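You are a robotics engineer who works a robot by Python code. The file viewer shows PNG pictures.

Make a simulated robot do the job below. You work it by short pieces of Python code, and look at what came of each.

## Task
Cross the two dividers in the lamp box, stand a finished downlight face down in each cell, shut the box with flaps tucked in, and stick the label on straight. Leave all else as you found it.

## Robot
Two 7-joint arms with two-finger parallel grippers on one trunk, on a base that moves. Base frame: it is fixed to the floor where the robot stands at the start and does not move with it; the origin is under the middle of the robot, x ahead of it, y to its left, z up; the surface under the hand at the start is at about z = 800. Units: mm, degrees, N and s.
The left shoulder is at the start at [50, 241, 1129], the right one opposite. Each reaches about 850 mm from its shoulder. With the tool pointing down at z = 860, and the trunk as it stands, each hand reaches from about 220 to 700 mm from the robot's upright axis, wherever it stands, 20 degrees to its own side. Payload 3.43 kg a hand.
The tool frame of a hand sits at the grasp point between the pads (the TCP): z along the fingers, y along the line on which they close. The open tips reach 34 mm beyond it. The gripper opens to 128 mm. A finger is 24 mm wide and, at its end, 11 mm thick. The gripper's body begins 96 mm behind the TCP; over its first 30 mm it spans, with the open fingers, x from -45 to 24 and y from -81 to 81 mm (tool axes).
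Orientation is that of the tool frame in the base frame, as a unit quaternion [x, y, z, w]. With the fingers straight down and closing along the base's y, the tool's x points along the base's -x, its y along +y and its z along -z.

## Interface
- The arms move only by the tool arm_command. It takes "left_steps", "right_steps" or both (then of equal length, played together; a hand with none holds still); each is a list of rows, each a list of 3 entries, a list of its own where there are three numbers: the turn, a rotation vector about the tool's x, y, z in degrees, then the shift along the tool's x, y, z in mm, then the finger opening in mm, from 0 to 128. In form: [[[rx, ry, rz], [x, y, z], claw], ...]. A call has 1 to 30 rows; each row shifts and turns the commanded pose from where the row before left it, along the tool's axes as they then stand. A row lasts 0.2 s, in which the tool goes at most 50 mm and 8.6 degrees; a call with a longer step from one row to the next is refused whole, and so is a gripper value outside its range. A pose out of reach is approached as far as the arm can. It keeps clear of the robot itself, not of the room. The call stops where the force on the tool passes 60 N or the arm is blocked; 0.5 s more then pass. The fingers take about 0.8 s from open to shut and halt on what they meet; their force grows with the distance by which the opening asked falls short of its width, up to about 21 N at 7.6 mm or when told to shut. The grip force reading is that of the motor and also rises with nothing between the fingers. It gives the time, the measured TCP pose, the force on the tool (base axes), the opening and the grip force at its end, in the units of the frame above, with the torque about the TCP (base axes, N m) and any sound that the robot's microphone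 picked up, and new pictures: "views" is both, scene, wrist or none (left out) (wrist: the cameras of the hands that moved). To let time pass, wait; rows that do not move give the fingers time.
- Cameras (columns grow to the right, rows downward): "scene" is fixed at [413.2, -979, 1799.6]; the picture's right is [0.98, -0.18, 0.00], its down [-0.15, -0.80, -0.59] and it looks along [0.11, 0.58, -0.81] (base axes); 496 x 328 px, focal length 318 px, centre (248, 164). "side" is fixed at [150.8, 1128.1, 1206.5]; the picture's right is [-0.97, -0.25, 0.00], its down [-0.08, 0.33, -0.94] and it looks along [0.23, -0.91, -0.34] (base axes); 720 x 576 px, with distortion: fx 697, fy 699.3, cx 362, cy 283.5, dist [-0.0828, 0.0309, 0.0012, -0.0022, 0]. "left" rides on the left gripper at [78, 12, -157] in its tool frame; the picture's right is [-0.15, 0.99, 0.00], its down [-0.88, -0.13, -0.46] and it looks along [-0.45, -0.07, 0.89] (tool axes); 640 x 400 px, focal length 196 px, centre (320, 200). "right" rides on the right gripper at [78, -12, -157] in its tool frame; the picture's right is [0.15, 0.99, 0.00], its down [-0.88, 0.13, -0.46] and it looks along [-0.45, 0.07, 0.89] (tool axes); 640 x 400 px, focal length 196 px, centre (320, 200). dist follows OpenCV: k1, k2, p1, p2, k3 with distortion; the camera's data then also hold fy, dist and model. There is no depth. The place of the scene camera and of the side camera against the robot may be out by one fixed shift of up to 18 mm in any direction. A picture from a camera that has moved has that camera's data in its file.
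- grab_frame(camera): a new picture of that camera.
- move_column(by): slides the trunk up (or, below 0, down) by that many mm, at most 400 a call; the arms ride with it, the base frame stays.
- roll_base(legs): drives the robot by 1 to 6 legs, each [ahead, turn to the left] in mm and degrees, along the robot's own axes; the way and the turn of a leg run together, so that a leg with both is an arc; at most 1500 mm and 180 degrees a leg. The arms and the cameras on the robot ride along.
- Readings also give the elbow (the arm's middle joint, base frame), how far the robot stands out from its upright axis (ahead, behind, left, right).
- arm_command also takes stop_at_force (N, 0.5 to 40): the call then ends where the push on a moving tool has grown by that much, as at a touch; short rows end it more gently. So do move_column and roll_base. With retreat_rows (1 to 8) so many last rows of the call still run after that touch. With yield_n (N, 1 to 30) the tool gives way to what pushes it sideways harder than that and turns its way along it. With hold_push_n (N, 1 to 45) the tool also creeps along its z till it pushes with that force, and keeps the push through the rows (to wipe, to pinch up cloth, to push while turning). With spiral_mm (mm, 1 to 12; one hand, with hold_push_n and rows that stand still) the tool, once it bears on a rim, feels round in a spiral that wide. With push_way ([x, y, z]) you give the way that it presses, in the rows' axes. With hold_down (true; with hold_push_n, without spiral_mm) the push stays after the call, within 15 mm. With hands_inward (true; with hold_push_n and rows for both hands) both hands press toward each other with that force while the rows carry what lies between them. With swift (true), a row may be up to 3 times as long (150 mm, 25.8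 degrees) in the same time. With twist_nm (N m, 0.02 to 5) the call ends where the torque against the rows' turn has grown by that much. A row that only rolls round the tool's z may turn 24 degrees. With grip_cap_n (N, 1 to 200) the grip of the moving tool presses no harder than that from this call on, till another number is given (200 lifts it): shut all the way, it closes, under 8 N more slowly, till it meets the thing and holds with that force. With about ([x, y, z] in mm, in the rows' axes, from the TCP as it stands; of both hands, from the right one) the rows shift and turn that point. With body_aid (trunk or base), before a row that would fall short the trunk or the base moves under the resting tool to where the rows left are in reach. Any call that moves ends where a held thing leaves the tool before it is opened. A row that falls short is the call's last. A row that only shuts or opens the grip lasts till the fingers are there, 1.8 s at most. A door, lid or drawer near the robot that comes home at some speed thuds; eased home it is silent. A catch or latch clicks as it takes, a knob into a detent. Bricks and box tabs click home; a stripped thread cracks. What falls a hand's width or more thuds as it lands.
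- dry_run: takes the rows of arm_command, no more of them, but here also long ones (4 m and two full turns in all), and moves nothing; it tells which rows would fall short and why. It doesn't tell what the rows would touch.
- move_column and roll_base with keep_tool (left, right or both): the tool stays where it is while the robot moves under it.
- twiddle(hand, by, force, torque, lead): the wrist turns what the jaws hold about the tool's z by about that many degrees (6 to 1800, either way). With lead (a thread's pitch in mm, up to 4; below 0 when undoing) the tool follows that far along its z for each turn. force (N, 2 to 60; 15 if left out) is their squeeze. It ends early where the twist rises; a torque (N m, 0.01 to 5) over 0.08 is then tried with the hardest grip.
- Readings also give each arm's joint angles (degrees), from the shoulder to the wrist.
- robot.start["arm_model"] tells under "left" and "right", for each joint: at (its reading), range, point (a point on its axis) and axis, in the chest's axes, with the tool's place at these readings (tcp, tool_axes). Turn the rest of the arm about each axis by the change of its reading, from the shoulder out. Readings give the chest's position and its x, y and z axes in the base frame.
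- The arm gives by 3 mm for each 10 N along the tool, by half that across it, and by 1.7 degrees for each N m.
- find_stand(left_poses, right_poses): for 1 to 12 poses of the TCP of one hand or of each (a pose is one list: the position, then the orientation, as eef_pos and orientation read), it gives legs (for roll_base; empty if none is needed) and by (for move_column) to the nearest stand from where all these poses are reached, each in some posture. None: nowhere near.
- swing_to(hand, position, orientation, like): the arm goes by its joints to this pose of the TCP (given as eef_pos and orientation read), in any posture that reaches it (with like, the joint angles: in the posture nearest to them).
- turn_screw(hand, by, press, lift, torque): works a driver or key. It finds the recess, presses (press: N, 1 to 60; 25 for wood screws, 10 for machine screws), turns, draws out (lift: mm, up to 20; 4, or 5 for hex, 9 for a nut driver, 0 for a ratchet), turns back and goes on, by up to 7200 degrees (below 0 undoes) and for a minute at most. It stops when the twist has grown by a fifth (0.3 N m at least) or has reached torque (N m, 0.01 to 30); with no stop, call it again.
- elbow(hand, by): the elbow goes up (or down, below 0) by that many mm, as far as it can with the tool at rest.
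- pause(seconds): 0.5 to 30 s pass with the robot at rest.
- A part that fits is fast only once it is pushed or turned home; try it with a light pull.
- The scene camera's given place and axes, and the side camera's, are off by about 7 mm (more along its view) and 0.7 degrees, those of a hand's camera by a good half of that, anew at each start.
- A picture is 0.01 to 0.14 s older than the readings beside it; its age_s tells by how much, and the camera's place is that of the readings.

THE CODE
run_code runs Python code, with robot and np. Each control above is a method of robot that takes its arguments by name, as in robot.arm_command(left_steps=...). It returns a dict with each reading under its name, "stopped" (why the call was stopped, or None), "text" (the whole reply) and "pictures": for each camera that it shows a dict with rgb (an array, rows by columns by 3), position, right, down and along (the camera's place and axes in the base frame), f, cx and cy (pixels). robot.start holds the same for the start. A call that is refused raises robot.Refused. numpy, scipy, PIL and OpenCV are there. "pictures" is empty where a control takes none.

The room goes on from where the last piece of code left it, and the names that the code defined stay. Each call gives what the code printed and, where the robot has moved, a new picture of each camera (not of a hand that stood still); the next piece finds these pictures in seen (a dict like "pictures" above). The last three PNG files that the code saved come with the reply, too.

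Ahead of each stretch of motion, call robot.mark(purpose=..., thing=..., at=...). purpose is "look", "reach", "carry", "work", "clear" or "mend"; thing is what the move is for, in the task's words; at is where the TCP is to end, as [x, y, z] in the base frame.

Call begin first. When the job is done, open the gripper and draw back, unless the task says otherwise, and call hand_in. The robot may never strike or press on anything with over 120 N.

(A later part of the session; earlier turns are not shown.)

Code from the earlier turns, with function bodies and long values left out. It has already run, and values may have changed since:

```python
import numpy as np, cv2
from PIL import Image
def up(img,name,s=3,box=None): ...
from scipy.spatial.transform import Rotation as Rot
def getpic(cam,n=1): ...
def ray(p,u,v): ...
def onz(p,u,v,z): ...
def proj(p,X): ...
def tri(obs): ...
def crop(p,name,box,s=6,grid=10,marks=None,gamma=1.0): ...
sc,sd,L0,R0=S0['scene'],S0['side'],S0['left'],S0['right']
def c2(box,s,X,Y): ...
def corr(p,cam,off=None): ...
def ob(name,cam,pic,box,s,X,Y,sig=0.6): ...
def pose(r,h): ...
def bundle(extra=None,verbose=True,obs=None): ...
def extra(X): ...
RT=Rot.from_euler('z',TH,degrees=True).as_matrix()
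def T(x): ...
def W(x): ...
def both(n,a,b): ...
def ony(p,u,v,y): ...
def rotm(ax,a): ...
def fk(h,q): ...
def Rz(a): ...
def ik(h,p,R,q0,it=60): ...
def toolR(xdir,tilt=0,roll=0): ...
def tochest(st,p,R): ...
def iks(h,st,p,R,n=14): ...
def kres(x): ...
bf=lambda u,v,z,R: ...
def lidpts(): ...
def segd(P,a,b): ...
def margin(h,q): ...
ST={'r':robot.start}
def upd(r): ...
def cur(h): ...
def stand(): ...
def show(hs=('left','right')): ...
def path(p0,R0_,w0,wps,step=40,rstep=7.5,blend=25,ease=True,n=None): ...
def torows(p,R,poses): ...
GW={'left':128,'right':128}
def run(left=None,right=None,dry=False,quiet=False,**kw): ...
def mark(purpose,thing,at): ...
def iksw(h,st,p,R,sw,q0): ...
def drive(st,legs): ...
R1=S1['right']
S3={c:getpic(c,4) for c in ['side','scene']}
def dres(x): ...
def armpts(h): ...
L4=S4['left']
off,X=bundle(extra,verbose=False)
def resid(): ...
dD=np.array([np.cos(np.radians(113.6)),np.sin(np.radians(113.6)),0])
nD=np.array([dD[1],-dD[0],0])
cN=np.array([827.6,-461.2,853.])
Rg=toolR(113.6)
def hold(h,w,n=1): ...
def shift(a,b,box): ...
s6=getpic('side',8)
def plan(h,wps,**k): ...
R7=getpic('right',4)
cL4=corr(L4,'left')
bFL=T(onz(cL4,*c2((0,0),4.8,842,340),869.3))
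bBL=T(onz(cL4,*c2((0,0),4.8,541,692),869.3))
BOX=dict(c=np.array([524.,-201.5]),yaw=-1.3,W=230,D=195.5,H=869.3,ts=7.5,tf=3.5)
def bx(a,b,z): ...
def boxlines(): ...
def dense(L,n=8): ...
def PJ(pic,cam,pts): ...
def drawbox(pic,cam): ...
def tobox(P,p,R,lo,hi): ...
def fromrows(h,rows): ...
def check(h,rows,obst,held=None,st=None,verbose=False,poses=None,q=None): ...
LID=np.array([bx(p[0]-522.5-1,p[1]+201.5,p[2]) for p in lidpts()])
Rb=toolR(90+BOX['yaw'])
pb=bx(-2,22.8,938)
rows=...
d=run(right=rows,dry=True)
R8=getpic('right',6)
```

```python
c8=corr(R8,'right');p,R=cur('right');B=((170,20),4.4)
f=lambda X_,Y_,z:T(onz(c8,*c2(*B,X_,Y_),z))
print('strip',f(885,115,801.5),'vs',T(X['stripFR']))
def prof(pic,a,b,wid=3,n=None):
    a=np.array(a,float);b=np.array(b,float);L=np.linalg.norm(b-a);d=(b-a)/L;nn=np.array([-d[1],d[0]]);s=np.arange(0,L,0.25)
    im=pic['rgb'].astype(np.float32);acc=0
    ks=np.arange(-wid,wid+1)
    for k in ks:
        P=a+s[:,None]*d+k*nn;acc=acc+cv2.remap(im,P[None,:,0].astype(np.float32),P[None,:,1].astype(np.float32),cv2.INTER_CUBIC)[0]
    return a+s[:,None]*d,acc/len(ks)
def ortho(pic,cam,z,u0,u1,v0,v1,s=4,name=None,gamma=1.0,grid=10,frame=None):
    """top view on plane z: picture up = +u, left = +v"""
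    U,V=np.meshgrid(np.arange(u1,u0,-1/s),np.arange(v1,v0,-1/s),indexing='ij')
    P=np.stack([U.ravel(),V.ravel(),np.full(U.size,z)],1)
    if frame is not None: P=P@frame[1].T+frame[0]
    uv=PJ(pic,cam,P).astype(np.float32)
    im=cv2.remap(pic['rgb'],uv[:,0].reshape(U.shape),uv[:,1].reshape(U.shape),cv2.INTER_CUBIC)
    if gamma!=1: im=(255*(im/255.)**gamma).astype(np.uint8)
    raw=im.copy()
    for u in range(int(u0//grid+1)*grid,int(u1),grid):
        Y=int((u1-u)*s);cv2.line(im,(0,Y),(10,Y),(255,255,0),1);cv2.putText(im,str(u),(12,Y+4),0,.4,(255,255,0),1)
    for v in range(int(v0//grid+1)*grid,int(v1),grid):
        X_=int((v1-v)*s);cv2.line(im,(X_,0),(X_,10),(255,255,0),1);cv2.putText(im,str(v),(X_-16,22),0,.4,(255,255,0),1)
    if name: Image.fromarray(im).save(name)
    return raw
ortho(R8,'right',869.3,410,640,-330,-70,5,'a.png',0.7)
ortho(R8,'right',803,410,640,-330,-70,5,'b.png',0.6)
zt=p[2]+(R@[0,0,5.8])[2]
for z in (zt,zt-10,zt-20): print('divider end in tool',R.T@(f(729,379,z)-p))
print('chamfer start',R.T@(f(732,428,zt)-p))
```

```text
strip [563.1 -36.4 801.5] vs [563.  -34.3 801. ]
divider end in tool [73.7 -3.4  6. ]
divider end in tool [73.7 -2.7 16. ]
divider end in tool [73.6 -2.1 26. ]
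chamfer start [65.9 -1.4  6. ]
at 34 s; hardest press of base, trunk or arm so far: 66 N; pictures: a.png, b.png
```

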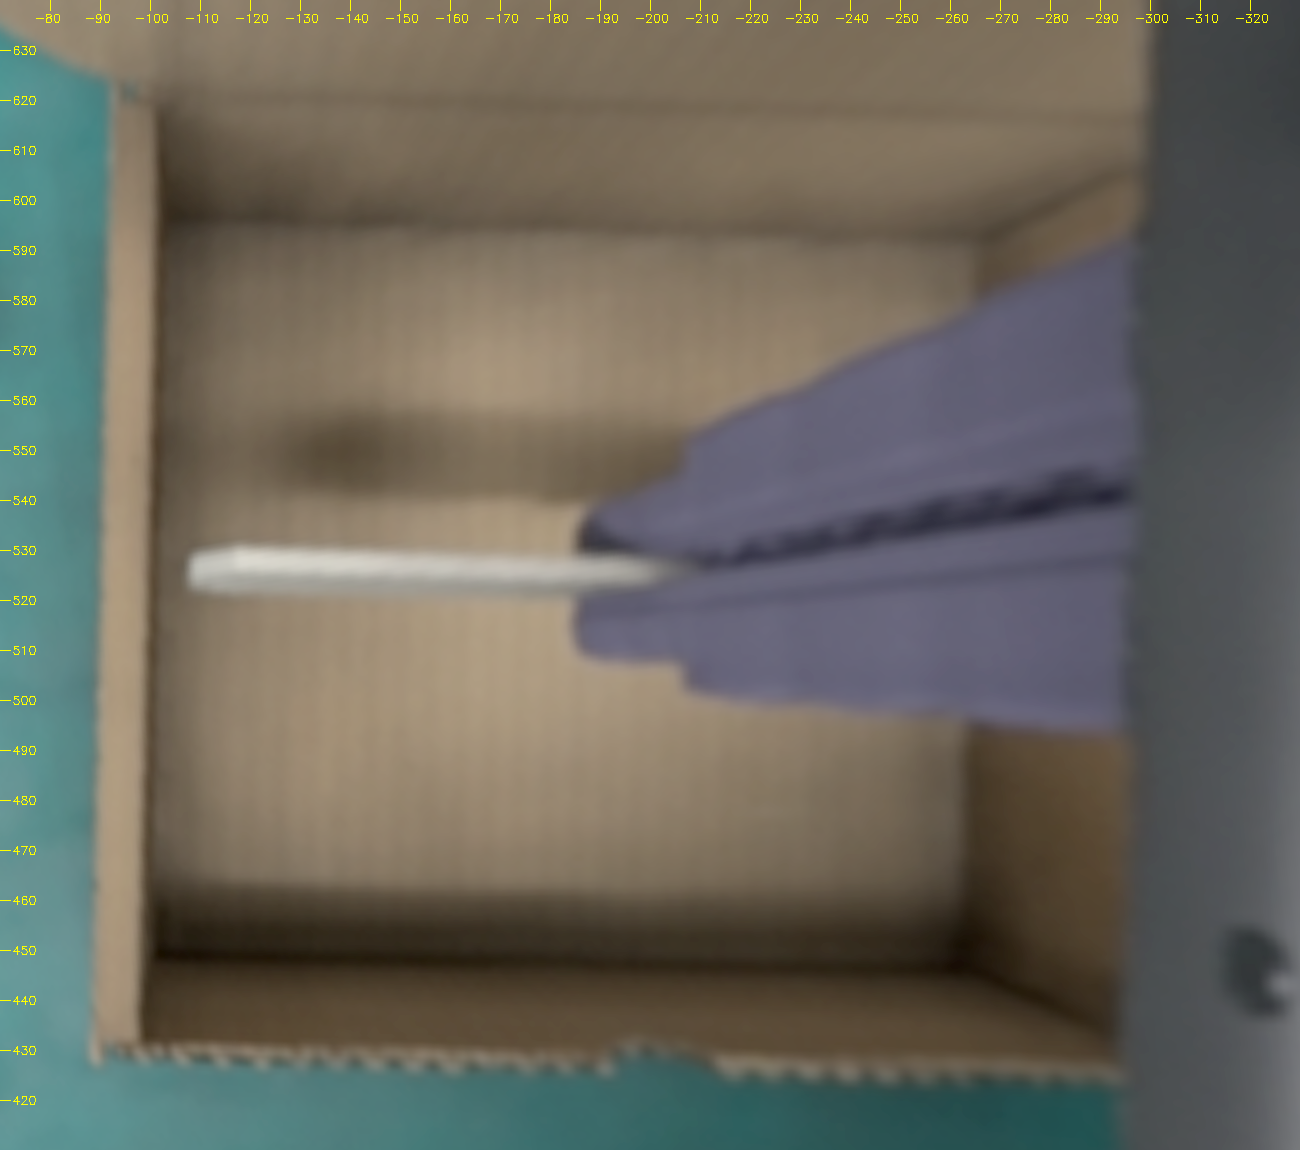

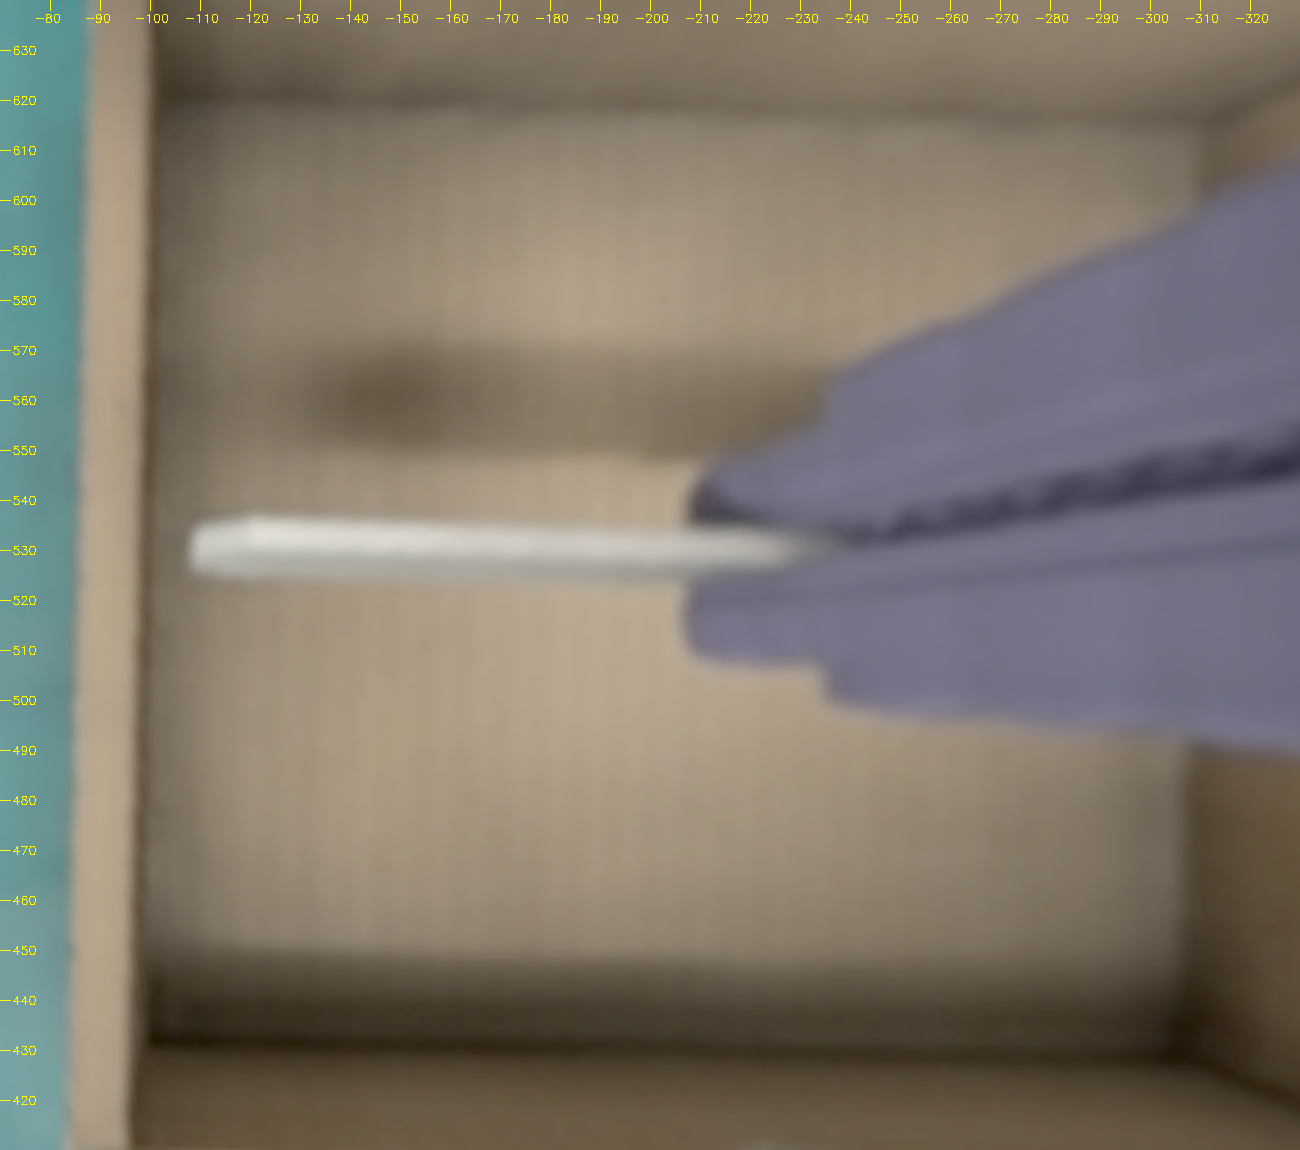

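```python
BOX.update(c=np.array([525.2,-203.8]),yaw=-1.25,W=228,D=195,ts=9.5,tf=3.2)
Rb=toolR(90+BOX['yaw']);pb=bx(1.3,23.6,868)
r=run(right=plan('right',[(pb+[0,0,45],Rb,0),(pb,Rb,0)],step=22,blend=10))
p,R=cur('right')
r=run(right=plan('right',[([pb[0],pb[1],854],Rb,0)],step=2.5,ease=False),stop_at_force=2.5)
R9=getpic('right',6)
ortho(R9,'right',853,410,640,-330,-70,5,'a.png',0.7)
crop(getpic('side',6),'b.png',(235,190,380,295),8,20)
```

```text
t 35.7 stopped: None stand [ 174.  -250.8   19.9 1196.8]
right p [ 528.5 -178.5  867.9] z [0.004, -0.002, -1.0] x [0.017, 1.0, -0.002] w 2.1 gf 20.5 F [ 0.4 -0.6 -0.3] M [0.01, 0.0, 0.01] q [96.2, 20.1, -114.6, 112.8, -93.4, 67.3, 23.2] el [ 612.2 -439.9 1222.8]
>> right joints allow a turn about the tool's z of: [150.0, -190.0]
>> hardest press of base, trunk or arm so far: 66 N
>> stops so far: 1
t 37.5 stopped: stopped in row 6 (right hand): the force on the tool changed by as much as was asked; the commanded pose now lies on the row's line, as far along as the tool got stand [ 173.9 -250.8   19.9 1196.8]
right p [ 528.3 -180.3  857.4] z [-0.004, -0.001, -1.0] x [0.028, 1.0, -0.001] w 2.1 gf 21.1 F [-0.5  0.2  0.3] M [-0.07, -0.05, -0.01] q [94.9, 20.2, -115.2, 112.3, -94.4, 66.5, 23.7] el [ 615.4 -441.5 1213.1]
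>> right joints allow a turn about the tool's z of: [150.0, -190.0]
>> hardest press of base, trunk or arm so far: 66 N
>> stops so far: 1
>> stopped in row 6 (right hand): the force on the tool changed by as much as was asked; the commanded pose now lies on the row's line, as far along as the tool got
at 37 s; hardest press of base, trunk or arm so far: 66 N; pictures: scene, right, side, a.png, b.png
```

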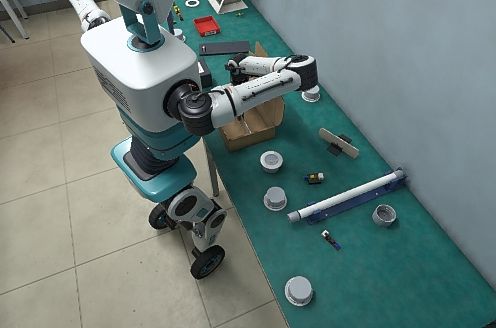

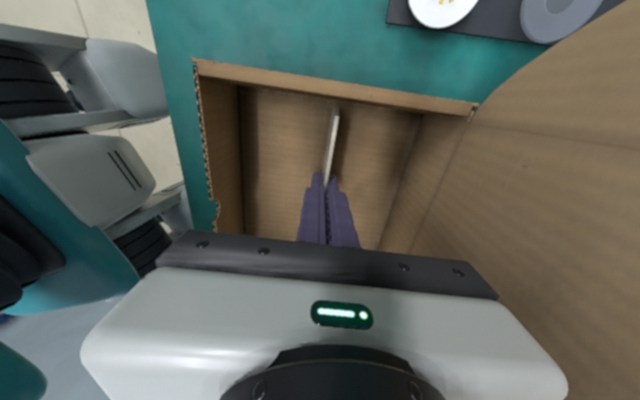

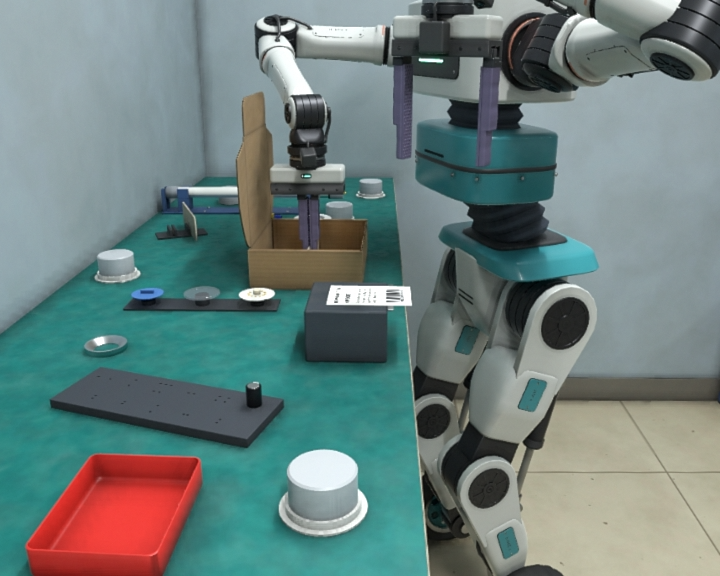

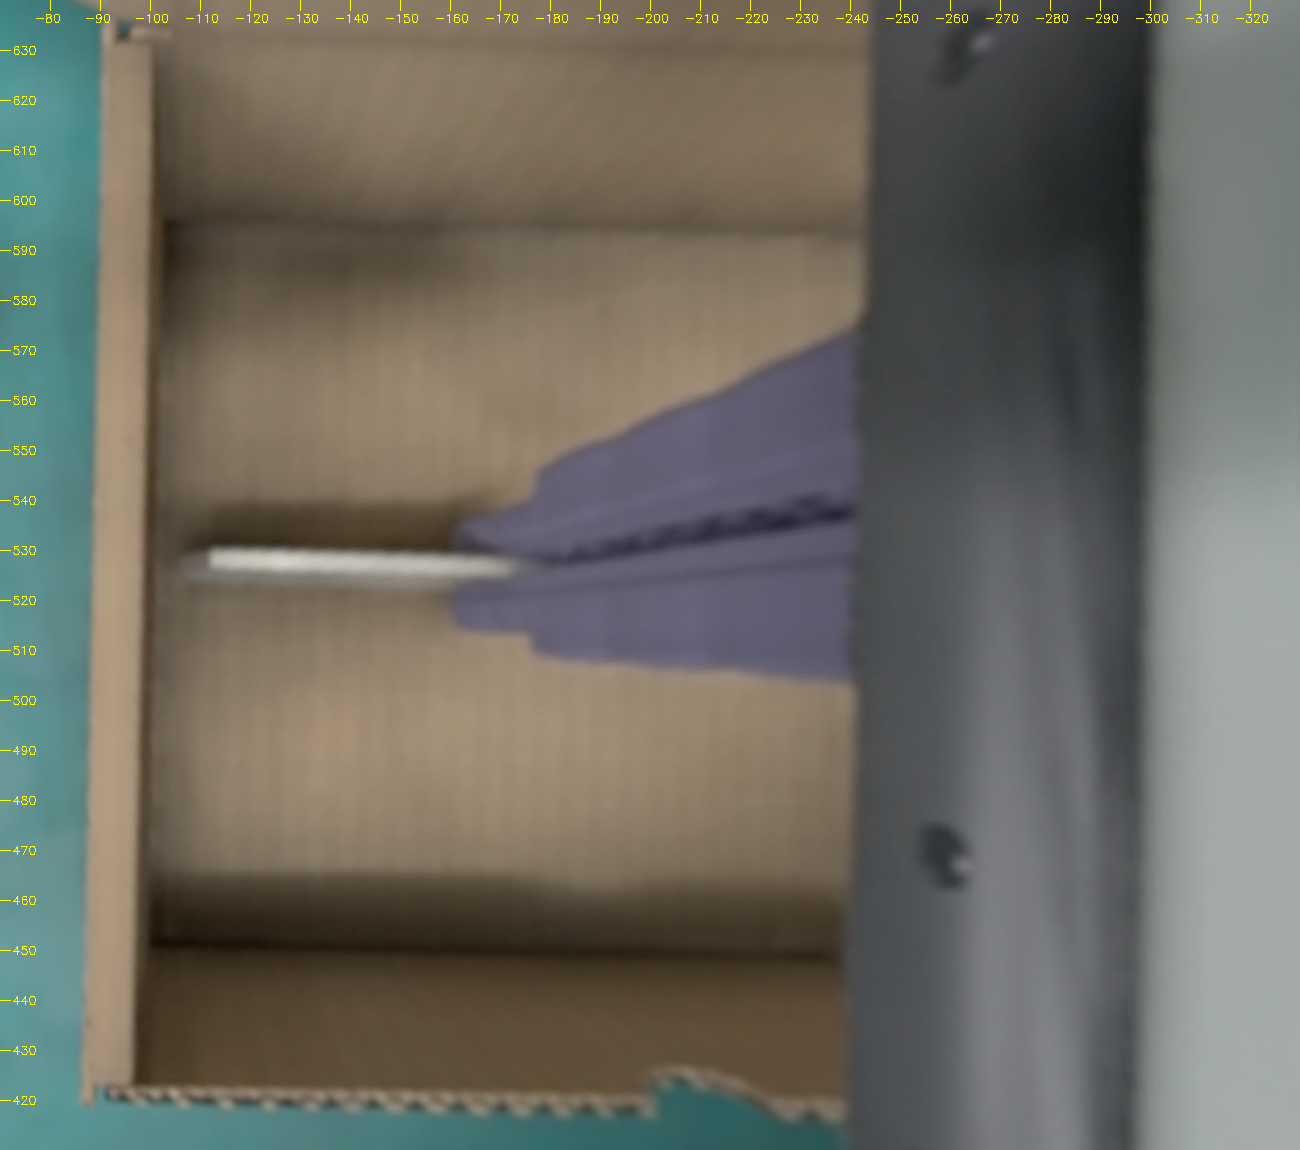

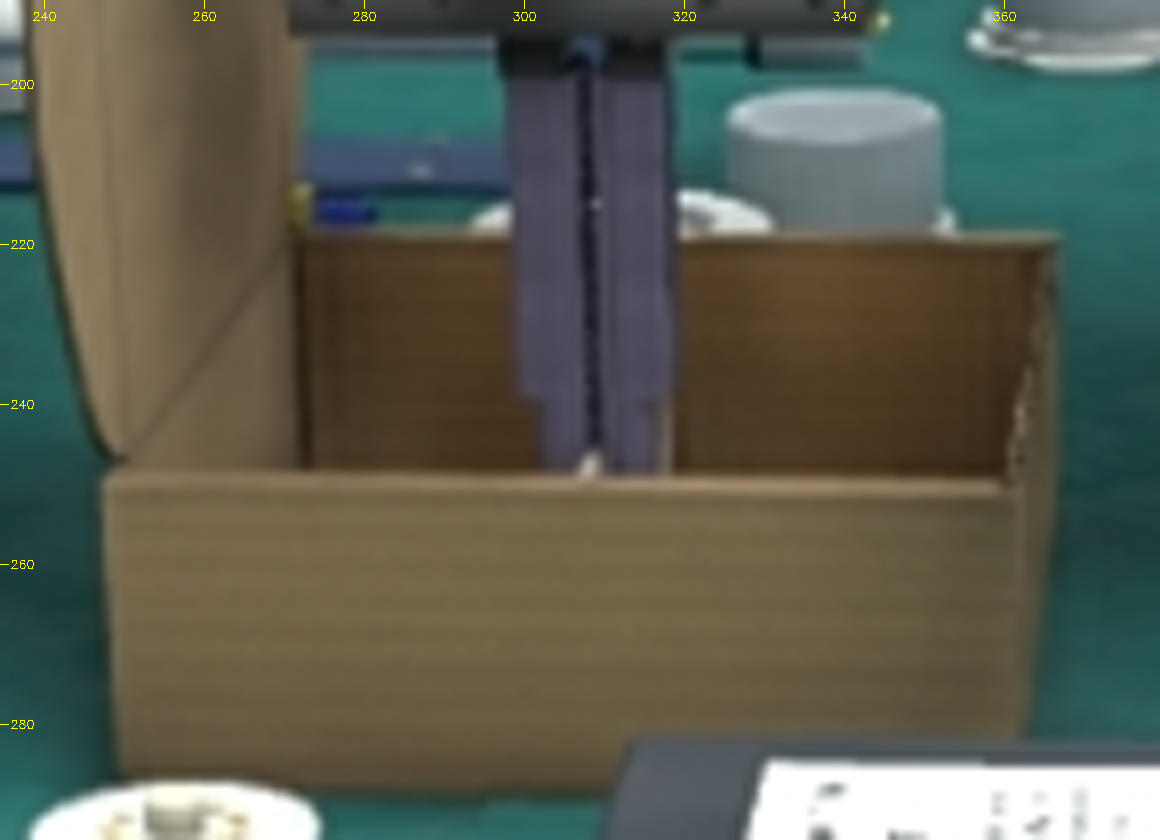

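```python
p,R=cur('right')
mark('clear','long divider',p+[0,0,80])
r=run(right=hold('right',6,1)+hold('right',14,1))
R10=getpic('right',6)
a=crop(R9,None,(285,85,365,245),7,20);b=crop(R10,None,(285,85,365,245),7,20)
Image.fromarray(np.hstack([a,b])).save('a.png')
```

```text
t 38.2 stopped: None stand [ 174.  -250.8   19.9 1196.8]
right p [ 528.3 -180.3  857.4] z [-0.003, -0.002, -1.0] x [0.028, 1.0, -0.003] w 14.1 gf 0.0 F [-0.4  0.7  0.1] M [0.01, -0.02, -0.05] q [94.9, 20.2, -115.2, 112.3, -94.4, 66.5, 23.7] el [ 615.4 -441.5 1213.1]
>> right joints allow a turn about the tool's z of: [150.0, -190.0]
>> hardest press of base, trunk or arm so far: 66 N
>> stops so far: 1
at 38 s; hardest press of base, trunk or arm so far: 66 N; pictures: scene, right, side, a.png
```

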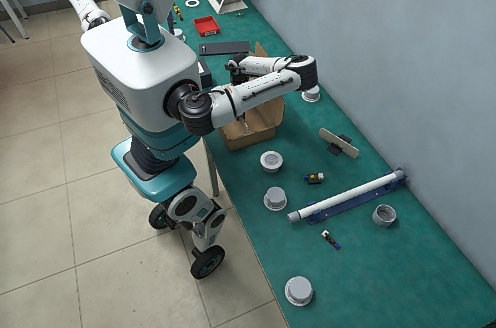

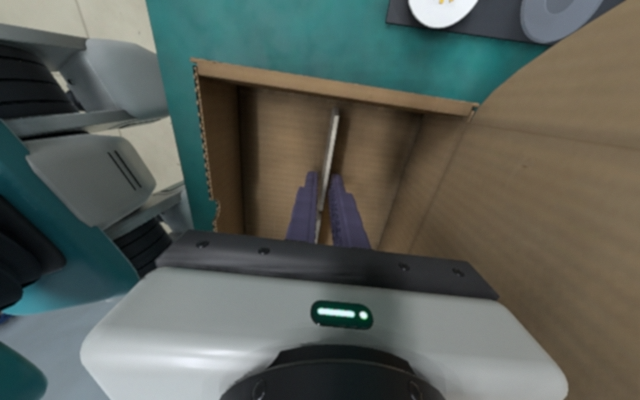

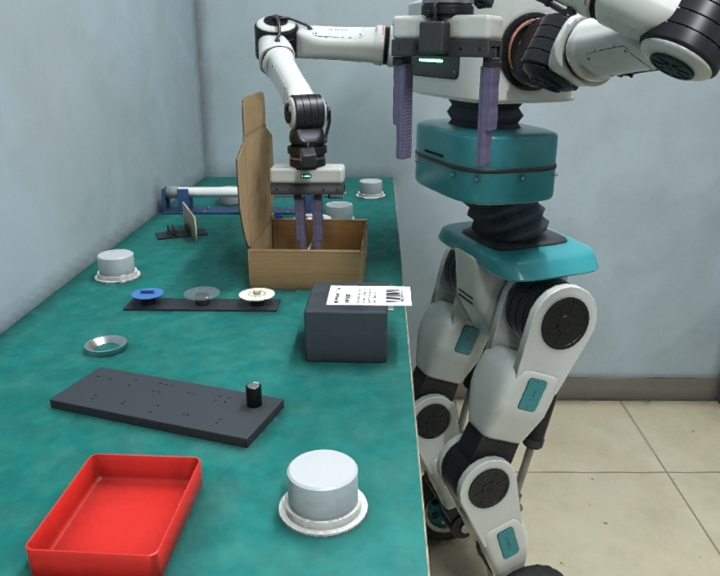

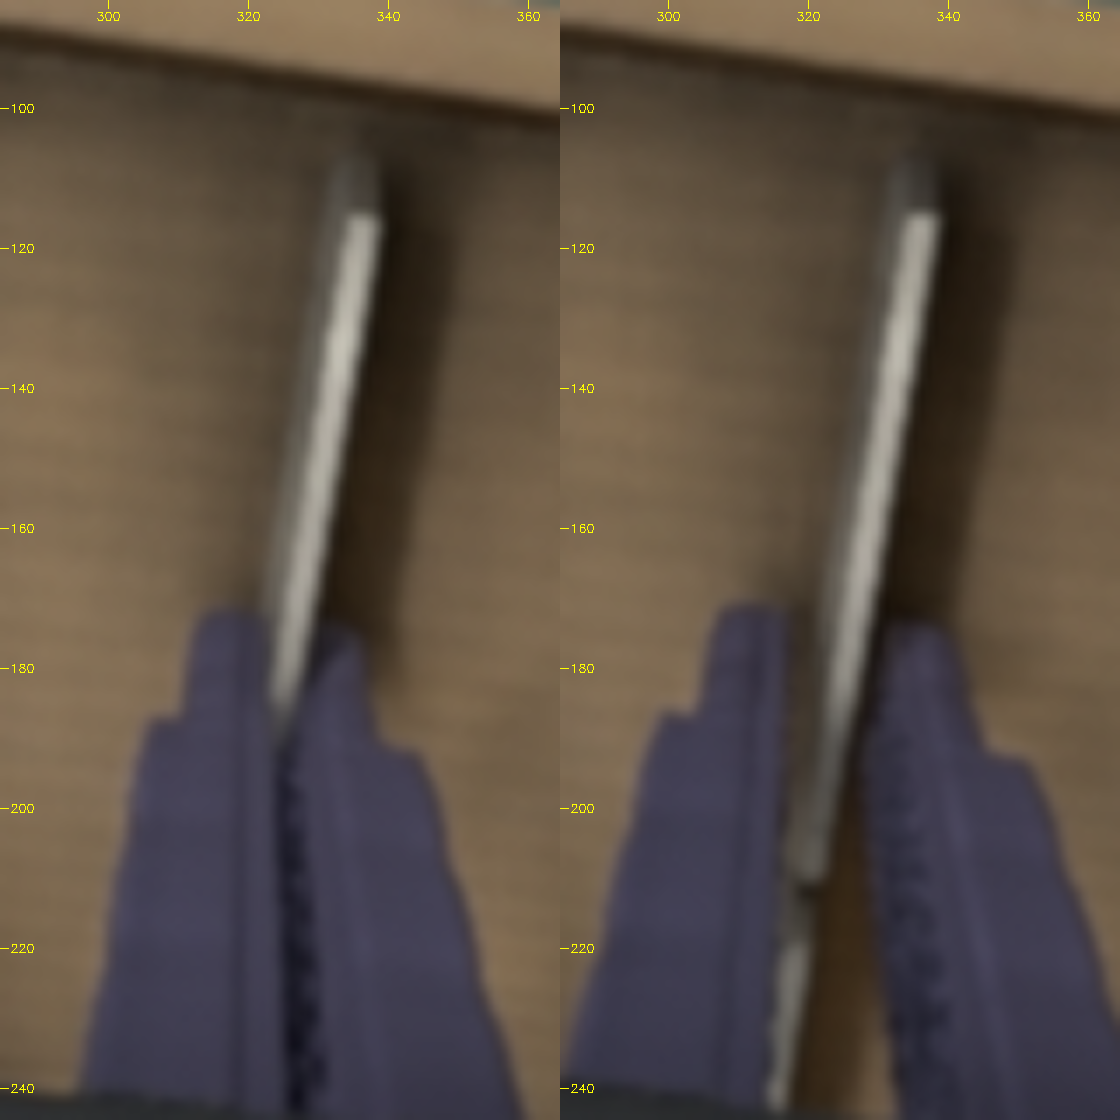

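```python
p,R=cur('right')
r=run(right=plan('right',[(p+[0,0,15],R,26),(p+[-2,0,70],R,26)],step=22,blend=5))
R11=getpic('right',6)
ortho(R11,'right',852,470,580,-310,-80,6,'a.png',0.8)
ortho(R7,'right',853,770,880,-560,-360,6,'b.png',0.8)
```

```text
t 39.8 stopped: None stand [ 174.  -250.8   19.9 1196.8]
right p [ 526.  -182.3  928.3] z [-0.003, -0.002, -1.0] x [0.028, 1.0, -0.003] w 25.9 gf 0.0 F [-0.4 -0.2 -0.3] M [-0.03, -0.01, -0.02] q [101.9, 22.8, -108.6, 115.9, -85.6, 72.7, 22.3] el [ 606.7 -457.  1252.6]
>> right joints allow a turn about the tool's z of: [150.0, -190.0]
>> hardest press of base, trunk or arm so far: 66 N
>> stops so far: 1
at 40 s; hardest press of base, trunk or arm so far: 66 N; pictures: scene, right, side, a.png, b.png
```

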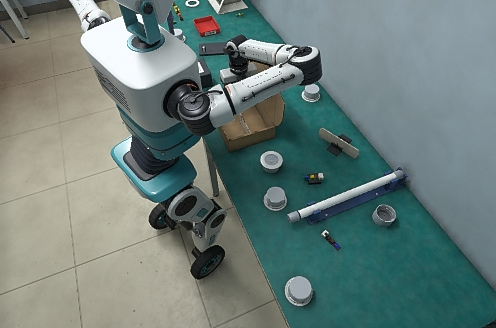

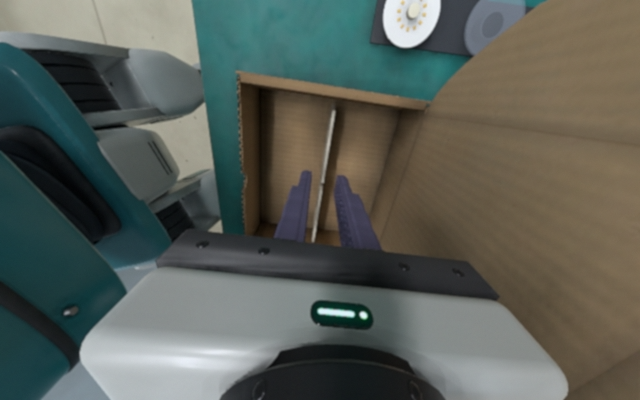

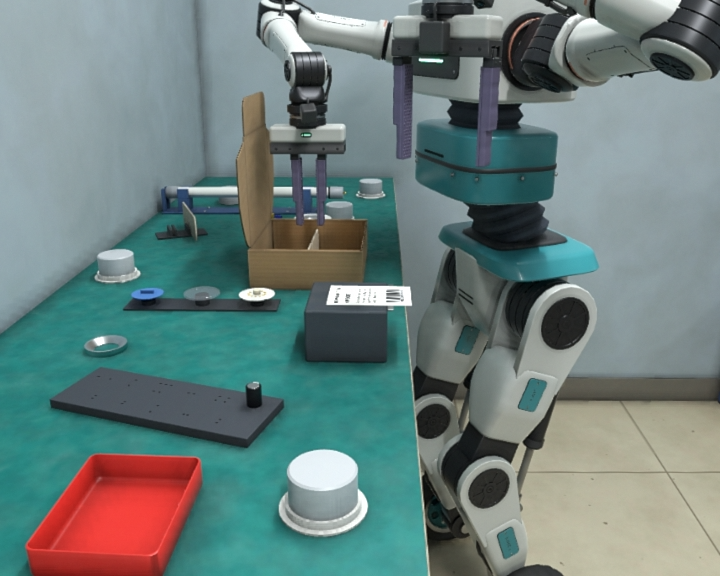

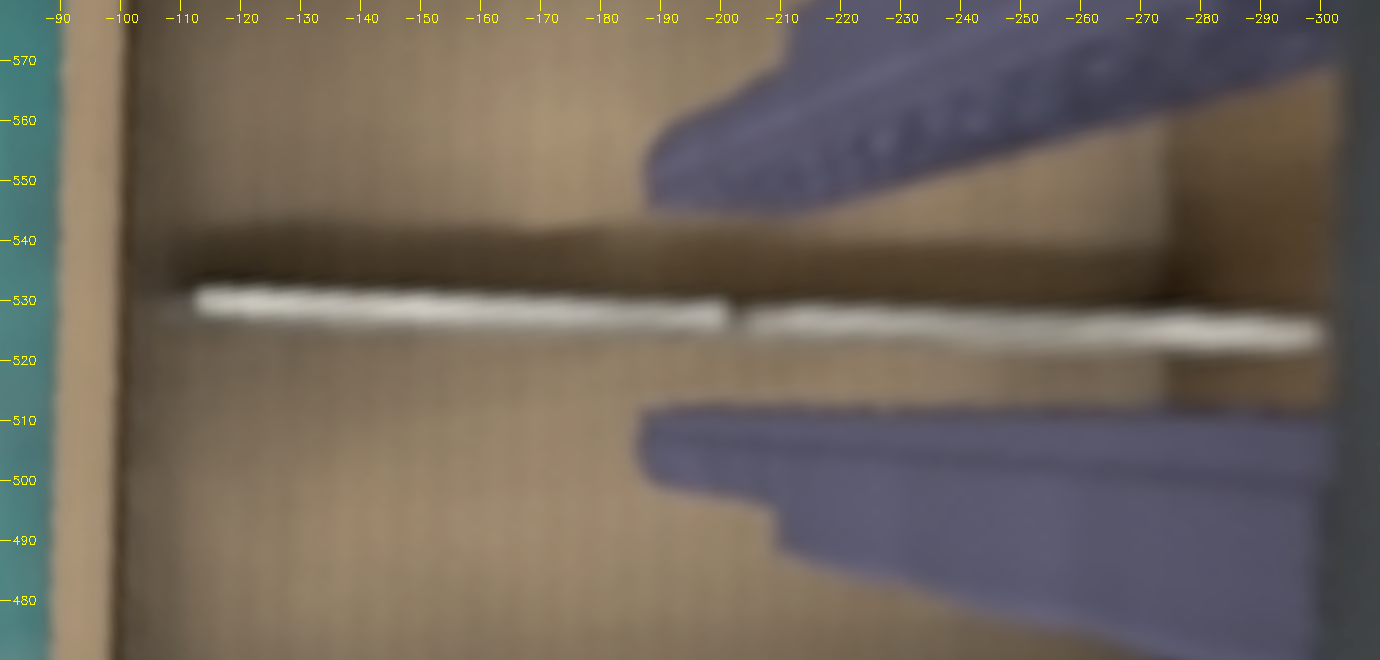

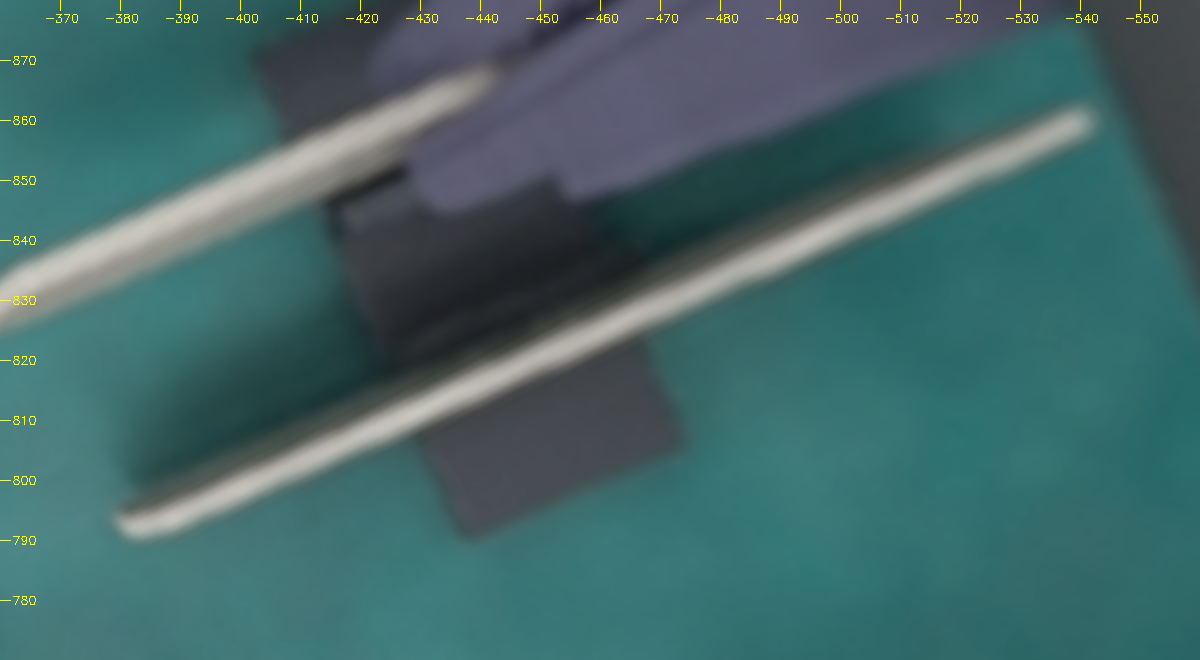

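```python
def onplane(pic,cam,u,v,p0,n):
    o,d=ray(corr(pic,cam),u,v);o=T(o);d=T(d);return o+d*((p0-o)@n)/(d@n)
for pic,cam,uv in[(R1,'right',c2((330,0),5,1355,629)),(R1,'right',c2((330,0),5,1308,624)),(sc,'scene',c2((310,112),18,503,570))]:
    x=onplane(pic,cam,*uv,cN-2*nD,nD);print(x,(x-cN)@dD)
for uv in[(1288,352),(1370,312),(1483,298),(1545,315),(1415,890),(1300,878),(1222,843)]:
    x=onplane(R1,'right',*c2((330,0),5,*uv),cN-2*nD,nD);print('outline',round((x-cN)@dD,1),round(x[2],1))
cN2=cN-2.0*nD
g=cN2+23*dD
rows=plan('right',[([518,-300,930],Rb,26),([528,-380,932],toolR(92),26),([585,-475,932],toolR(100),26),([690,-495,928],toolR(110),26),([g[0],g[1],905],Rg,26)],step=42)
check('right',rows,LID);d=run(right=rows,dry=True)
```

```text
[ 825.7 -461.8  828.1] 0.17921107889639282
[ 825.6 -461.5  816.3] 0.5366198545517351
[ 825.8 -462.1  823.6] -0.1026039048875631
outline 82.2 801.4
outline 90.1 819.2
outline 89.6 841.8
outline 83.6 853.8
outline -82.5 854.1
outline -89.2 825.2
outline -83.6 801.2
{'upper': (176, 0), 'elbow': (159, 0), 'fore': (51, 0), 'wrist': (46, 0), 'body': (9, 4), 'back': (63, 5), 'cam': (39, 7), 'fing': (53, 5), 'ikerr': (0, 14), 'jm': (4, 4)}
dry 15 every row is in reach
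at 40 s; hardest press of base, trunk or arm so far: 66 N; pictures: scene, side
```

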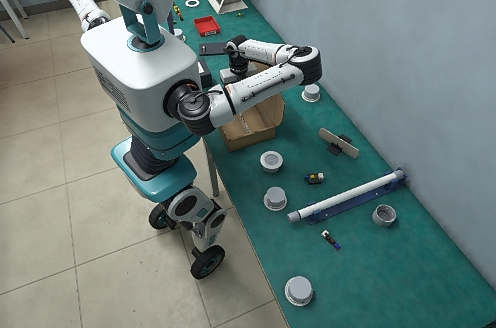

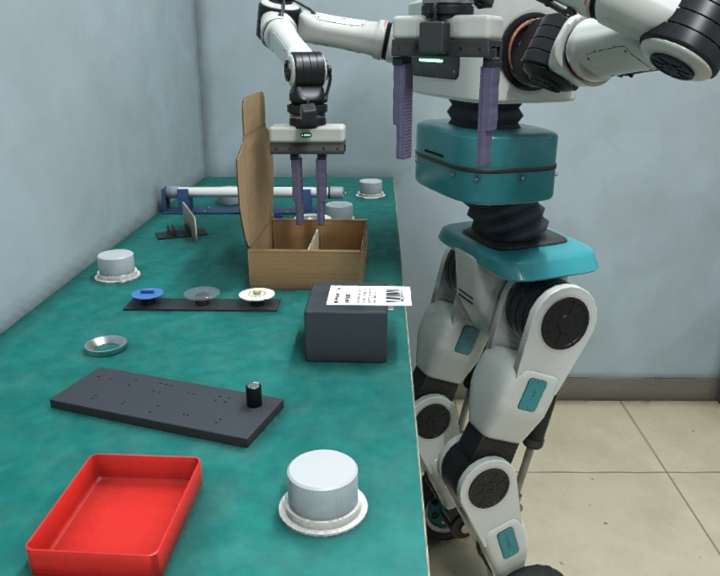

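```python
mark('reach','short divider',[g[0],g[1],861])
r=run(right=rows)
R12=getpic('right',6)
FR_=(np.array([cN2[0],cN2[1],0]),np.stack([nD,dD,[0,0,1]],1))
ortho(R12,'right',853,-40,40,-110,110,6,'a.png',0.8,frame=FR_)
p,R=cur('right');print((p-cN2)@FR_[1])
```

```text
t 43.3 stopped: None stand [ 173.6 -251.    19.9 1193.9]
right p [ 816.8 -436.6  902.4] z [-0.002, 0.004, -1.0] x [-0.402, 0.916, 0.004] w 25.9 gf 0.1 F [-0.1 -0.2  0.1] M [0.0, -0.03, 0.03] q [100.9, 50.4, -119.4, 72.6, -76.4, 72.4, -75.3] el [ 578.  -600.2 1225.1]
>> right joints allow a turn about the tool's z of: [250.0, -90.0]
>> hardest press of base, trunk or arm so far: 66 N
>> stops so far: 1
[ 2.  26.9 49.4]
at 43 s; hardest press of base, trunk or arm so far: 66 N; pictures: scene, right, side, a.png
```

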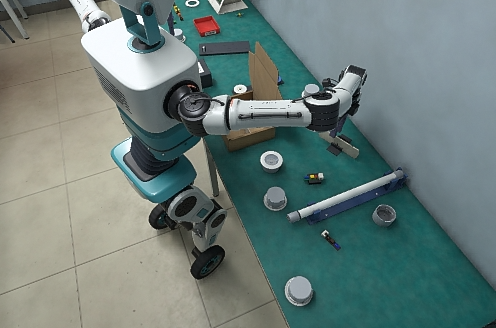

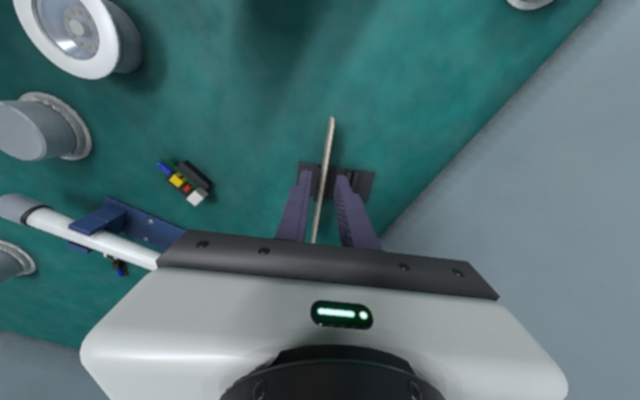

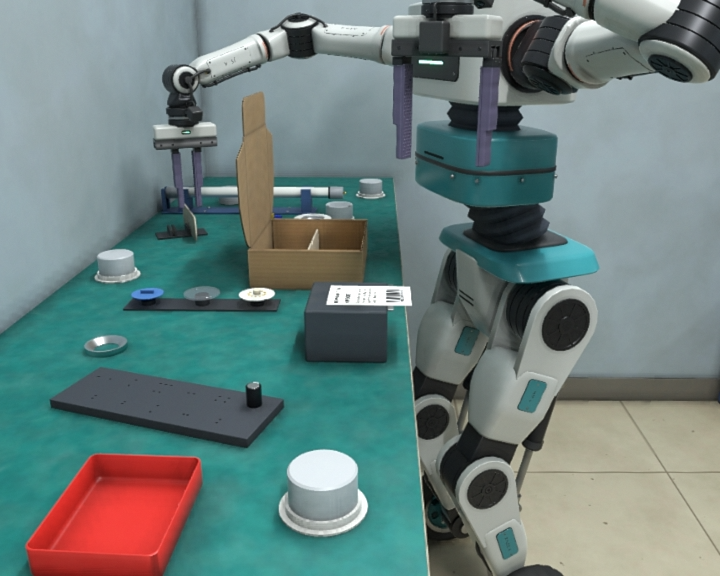

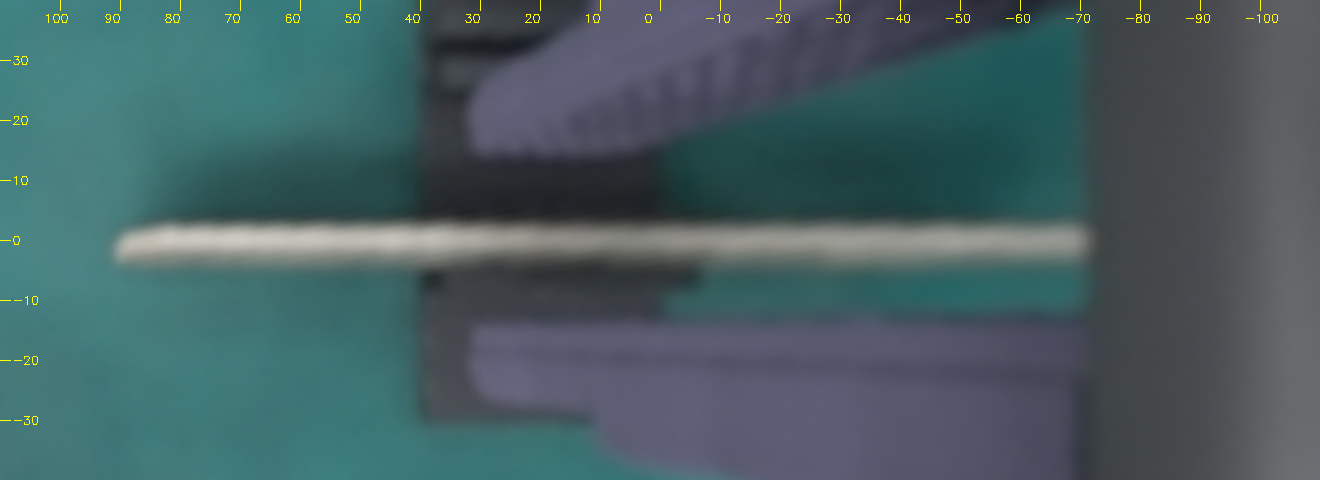

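```python
EST={h:cur(h) for h in('left','right')}
def est(h): return EST[h]
def plan(h,wps,**k):
    p,R=est(h);return torows(p,R,path(p,R,GW[h],wps,**k))
def fromrows(h,rows):
    p,R=est(h);out=[]
    for rv,s,w in rows:
        p=p+R@s;R=R@Rot.from_rotvec(np.radians(rv)).as_matrix();out.append((p,R,w))
    return out
def resync(hs=('left','right')):
    for h in hs: EST[h]=cur(h)
def run(left=None,right=None,dry=False,quiet=False,gain=0.35,**kw):
    a={}
    n=max(len(left or []),len(right or []))
    for h,rows in(('left',left),('right',right)):
        if rows: a[h+'_steps']=rows+[[[0,0,0],[0,0,0],rows[-1][2]]]*(n-len(rows))
    if dry:
        r=robot.dry_run(**a);print('dry',n,r['text']);return r
    r=upd(robot.arm_command(**a,**kw))
    for h,rows in(('left',left),('right',right)):
        if rows:
            GW[h]=rows[-1][2];p,R,_=fromrows(h,rows)[-1];pm,Rm=cur(h)
            gk=1.0 if (r['stopped'] or np.linalg.norm(pm-p)>8) else gain
            EST[h]=(p+gk*(pm-p),R@Rot.from_rotvec(gk*Rot.from_matrix(R.T@Rm).as_rotvec()).as_matrix())
            if not quiet: print(h,'off plan',pm-p,np.degrees(Rot.from_matrix(R.T@Rm).as_rotvec()))
    if not quiet: show([h for h,rows in(('left',left),('right',right)) if rows])
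    return r
def show(hs=('left','right')):
    r=ST['r']
    print('t',r['t'],'stopped:',r['stopped'],'stand',np.round(stand(),1))
    for h in hs:
        p,R=cur(h)
        print(h,'p',p,'z',np.round(R[:,2],3).tolist(),'x',np.round(R[:,0],3).tolist(),'w',r[h+'_width'],'gf',r[h+'_finger_force'],'F',T(r[h+'_force']),'M',r[h+'_moment'],'q',r[h+'_joint angles'],'el',T(r[h+'_elbow']))
    for l in r['text'].split('\n'):
        if not any(l.startswith(k) for k in('t:','left_','right_','trunk','robot x','stands','chest','hardest','stops so','left joints','right joints','stopped in')): print('>>',l)
g=cN2+25*dD+1.2*nD
r=run(right=plan('right',[([g[0],g[1],862],Rg,20)],step=20)+hold('right',0,1))
R13=getpic('right',6);pg,Rgr=cur('right')
e=ortho(R13,'right',853,-40,40,-110,110,6,'a.png',0.8,frame=FR_)
slotT=Rgr.T@(np.array([*(cN2+0.2*dD)[:2],853])-pg);print('slot top in tool',slotT)
mark('carry','short divider',[503,-205,861])
p,R=est('right')
r=run(right=plan('right',[(p+[0,0,45],R,0)],step=22))
R14=getpic('right',6)
a=crop(R13,None,(295,95,365,215),8,20);b=crop(R14,None,(295,95,365,215),8,20)
Image.fromarray(np.hstack([a,b])).save('b.png')
```

```text
right off plan [-1.  -2.   0.1] [-0.1  0.3 -0.1]
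t 45.0 stopped: None stand [ 173.7 -250.9   19.9 1193.9]
right p [ 815.8 -440.7  862.1] z [-0.001, 0.006, -1.0] x [-0.402, 0.916, 0.005] w 2.0 gf 20.7 F [-0.6  0.1  0.2] M [0.02, 0.01, 0.02] q [96.0, 49.5, -119.4, 70.6, -77.2, 68.0, -76.0] el [ 581.8 -595.2 1207.9]
slot top in tool [-23.4   0.5   9. ]
right off plan [-1.3 -1.2  0.2] [-0.1  0.2 -0.1]
t 46.3 stopped: None stand [ 173.8 -250.9   19.9 1193.9]
right p [ 815.2 -440.5  907.2] z [-0.001, 0.006, -1.0] x [-0.402, 0.916, 0.005] w 2.0 gf 21.0 F [0.3 0.2 0.1] M [0.02, -0.02, 0.0] q [101.0, 51.3, -118.1, 73.1, -77.2, 73.6, -75.3] el [ 579.  -606.3 1223.8]
at 46 s; hardest press of base, trunk or arm so far: 66 N; pictures: scene, right, side, a.png, b.png
```

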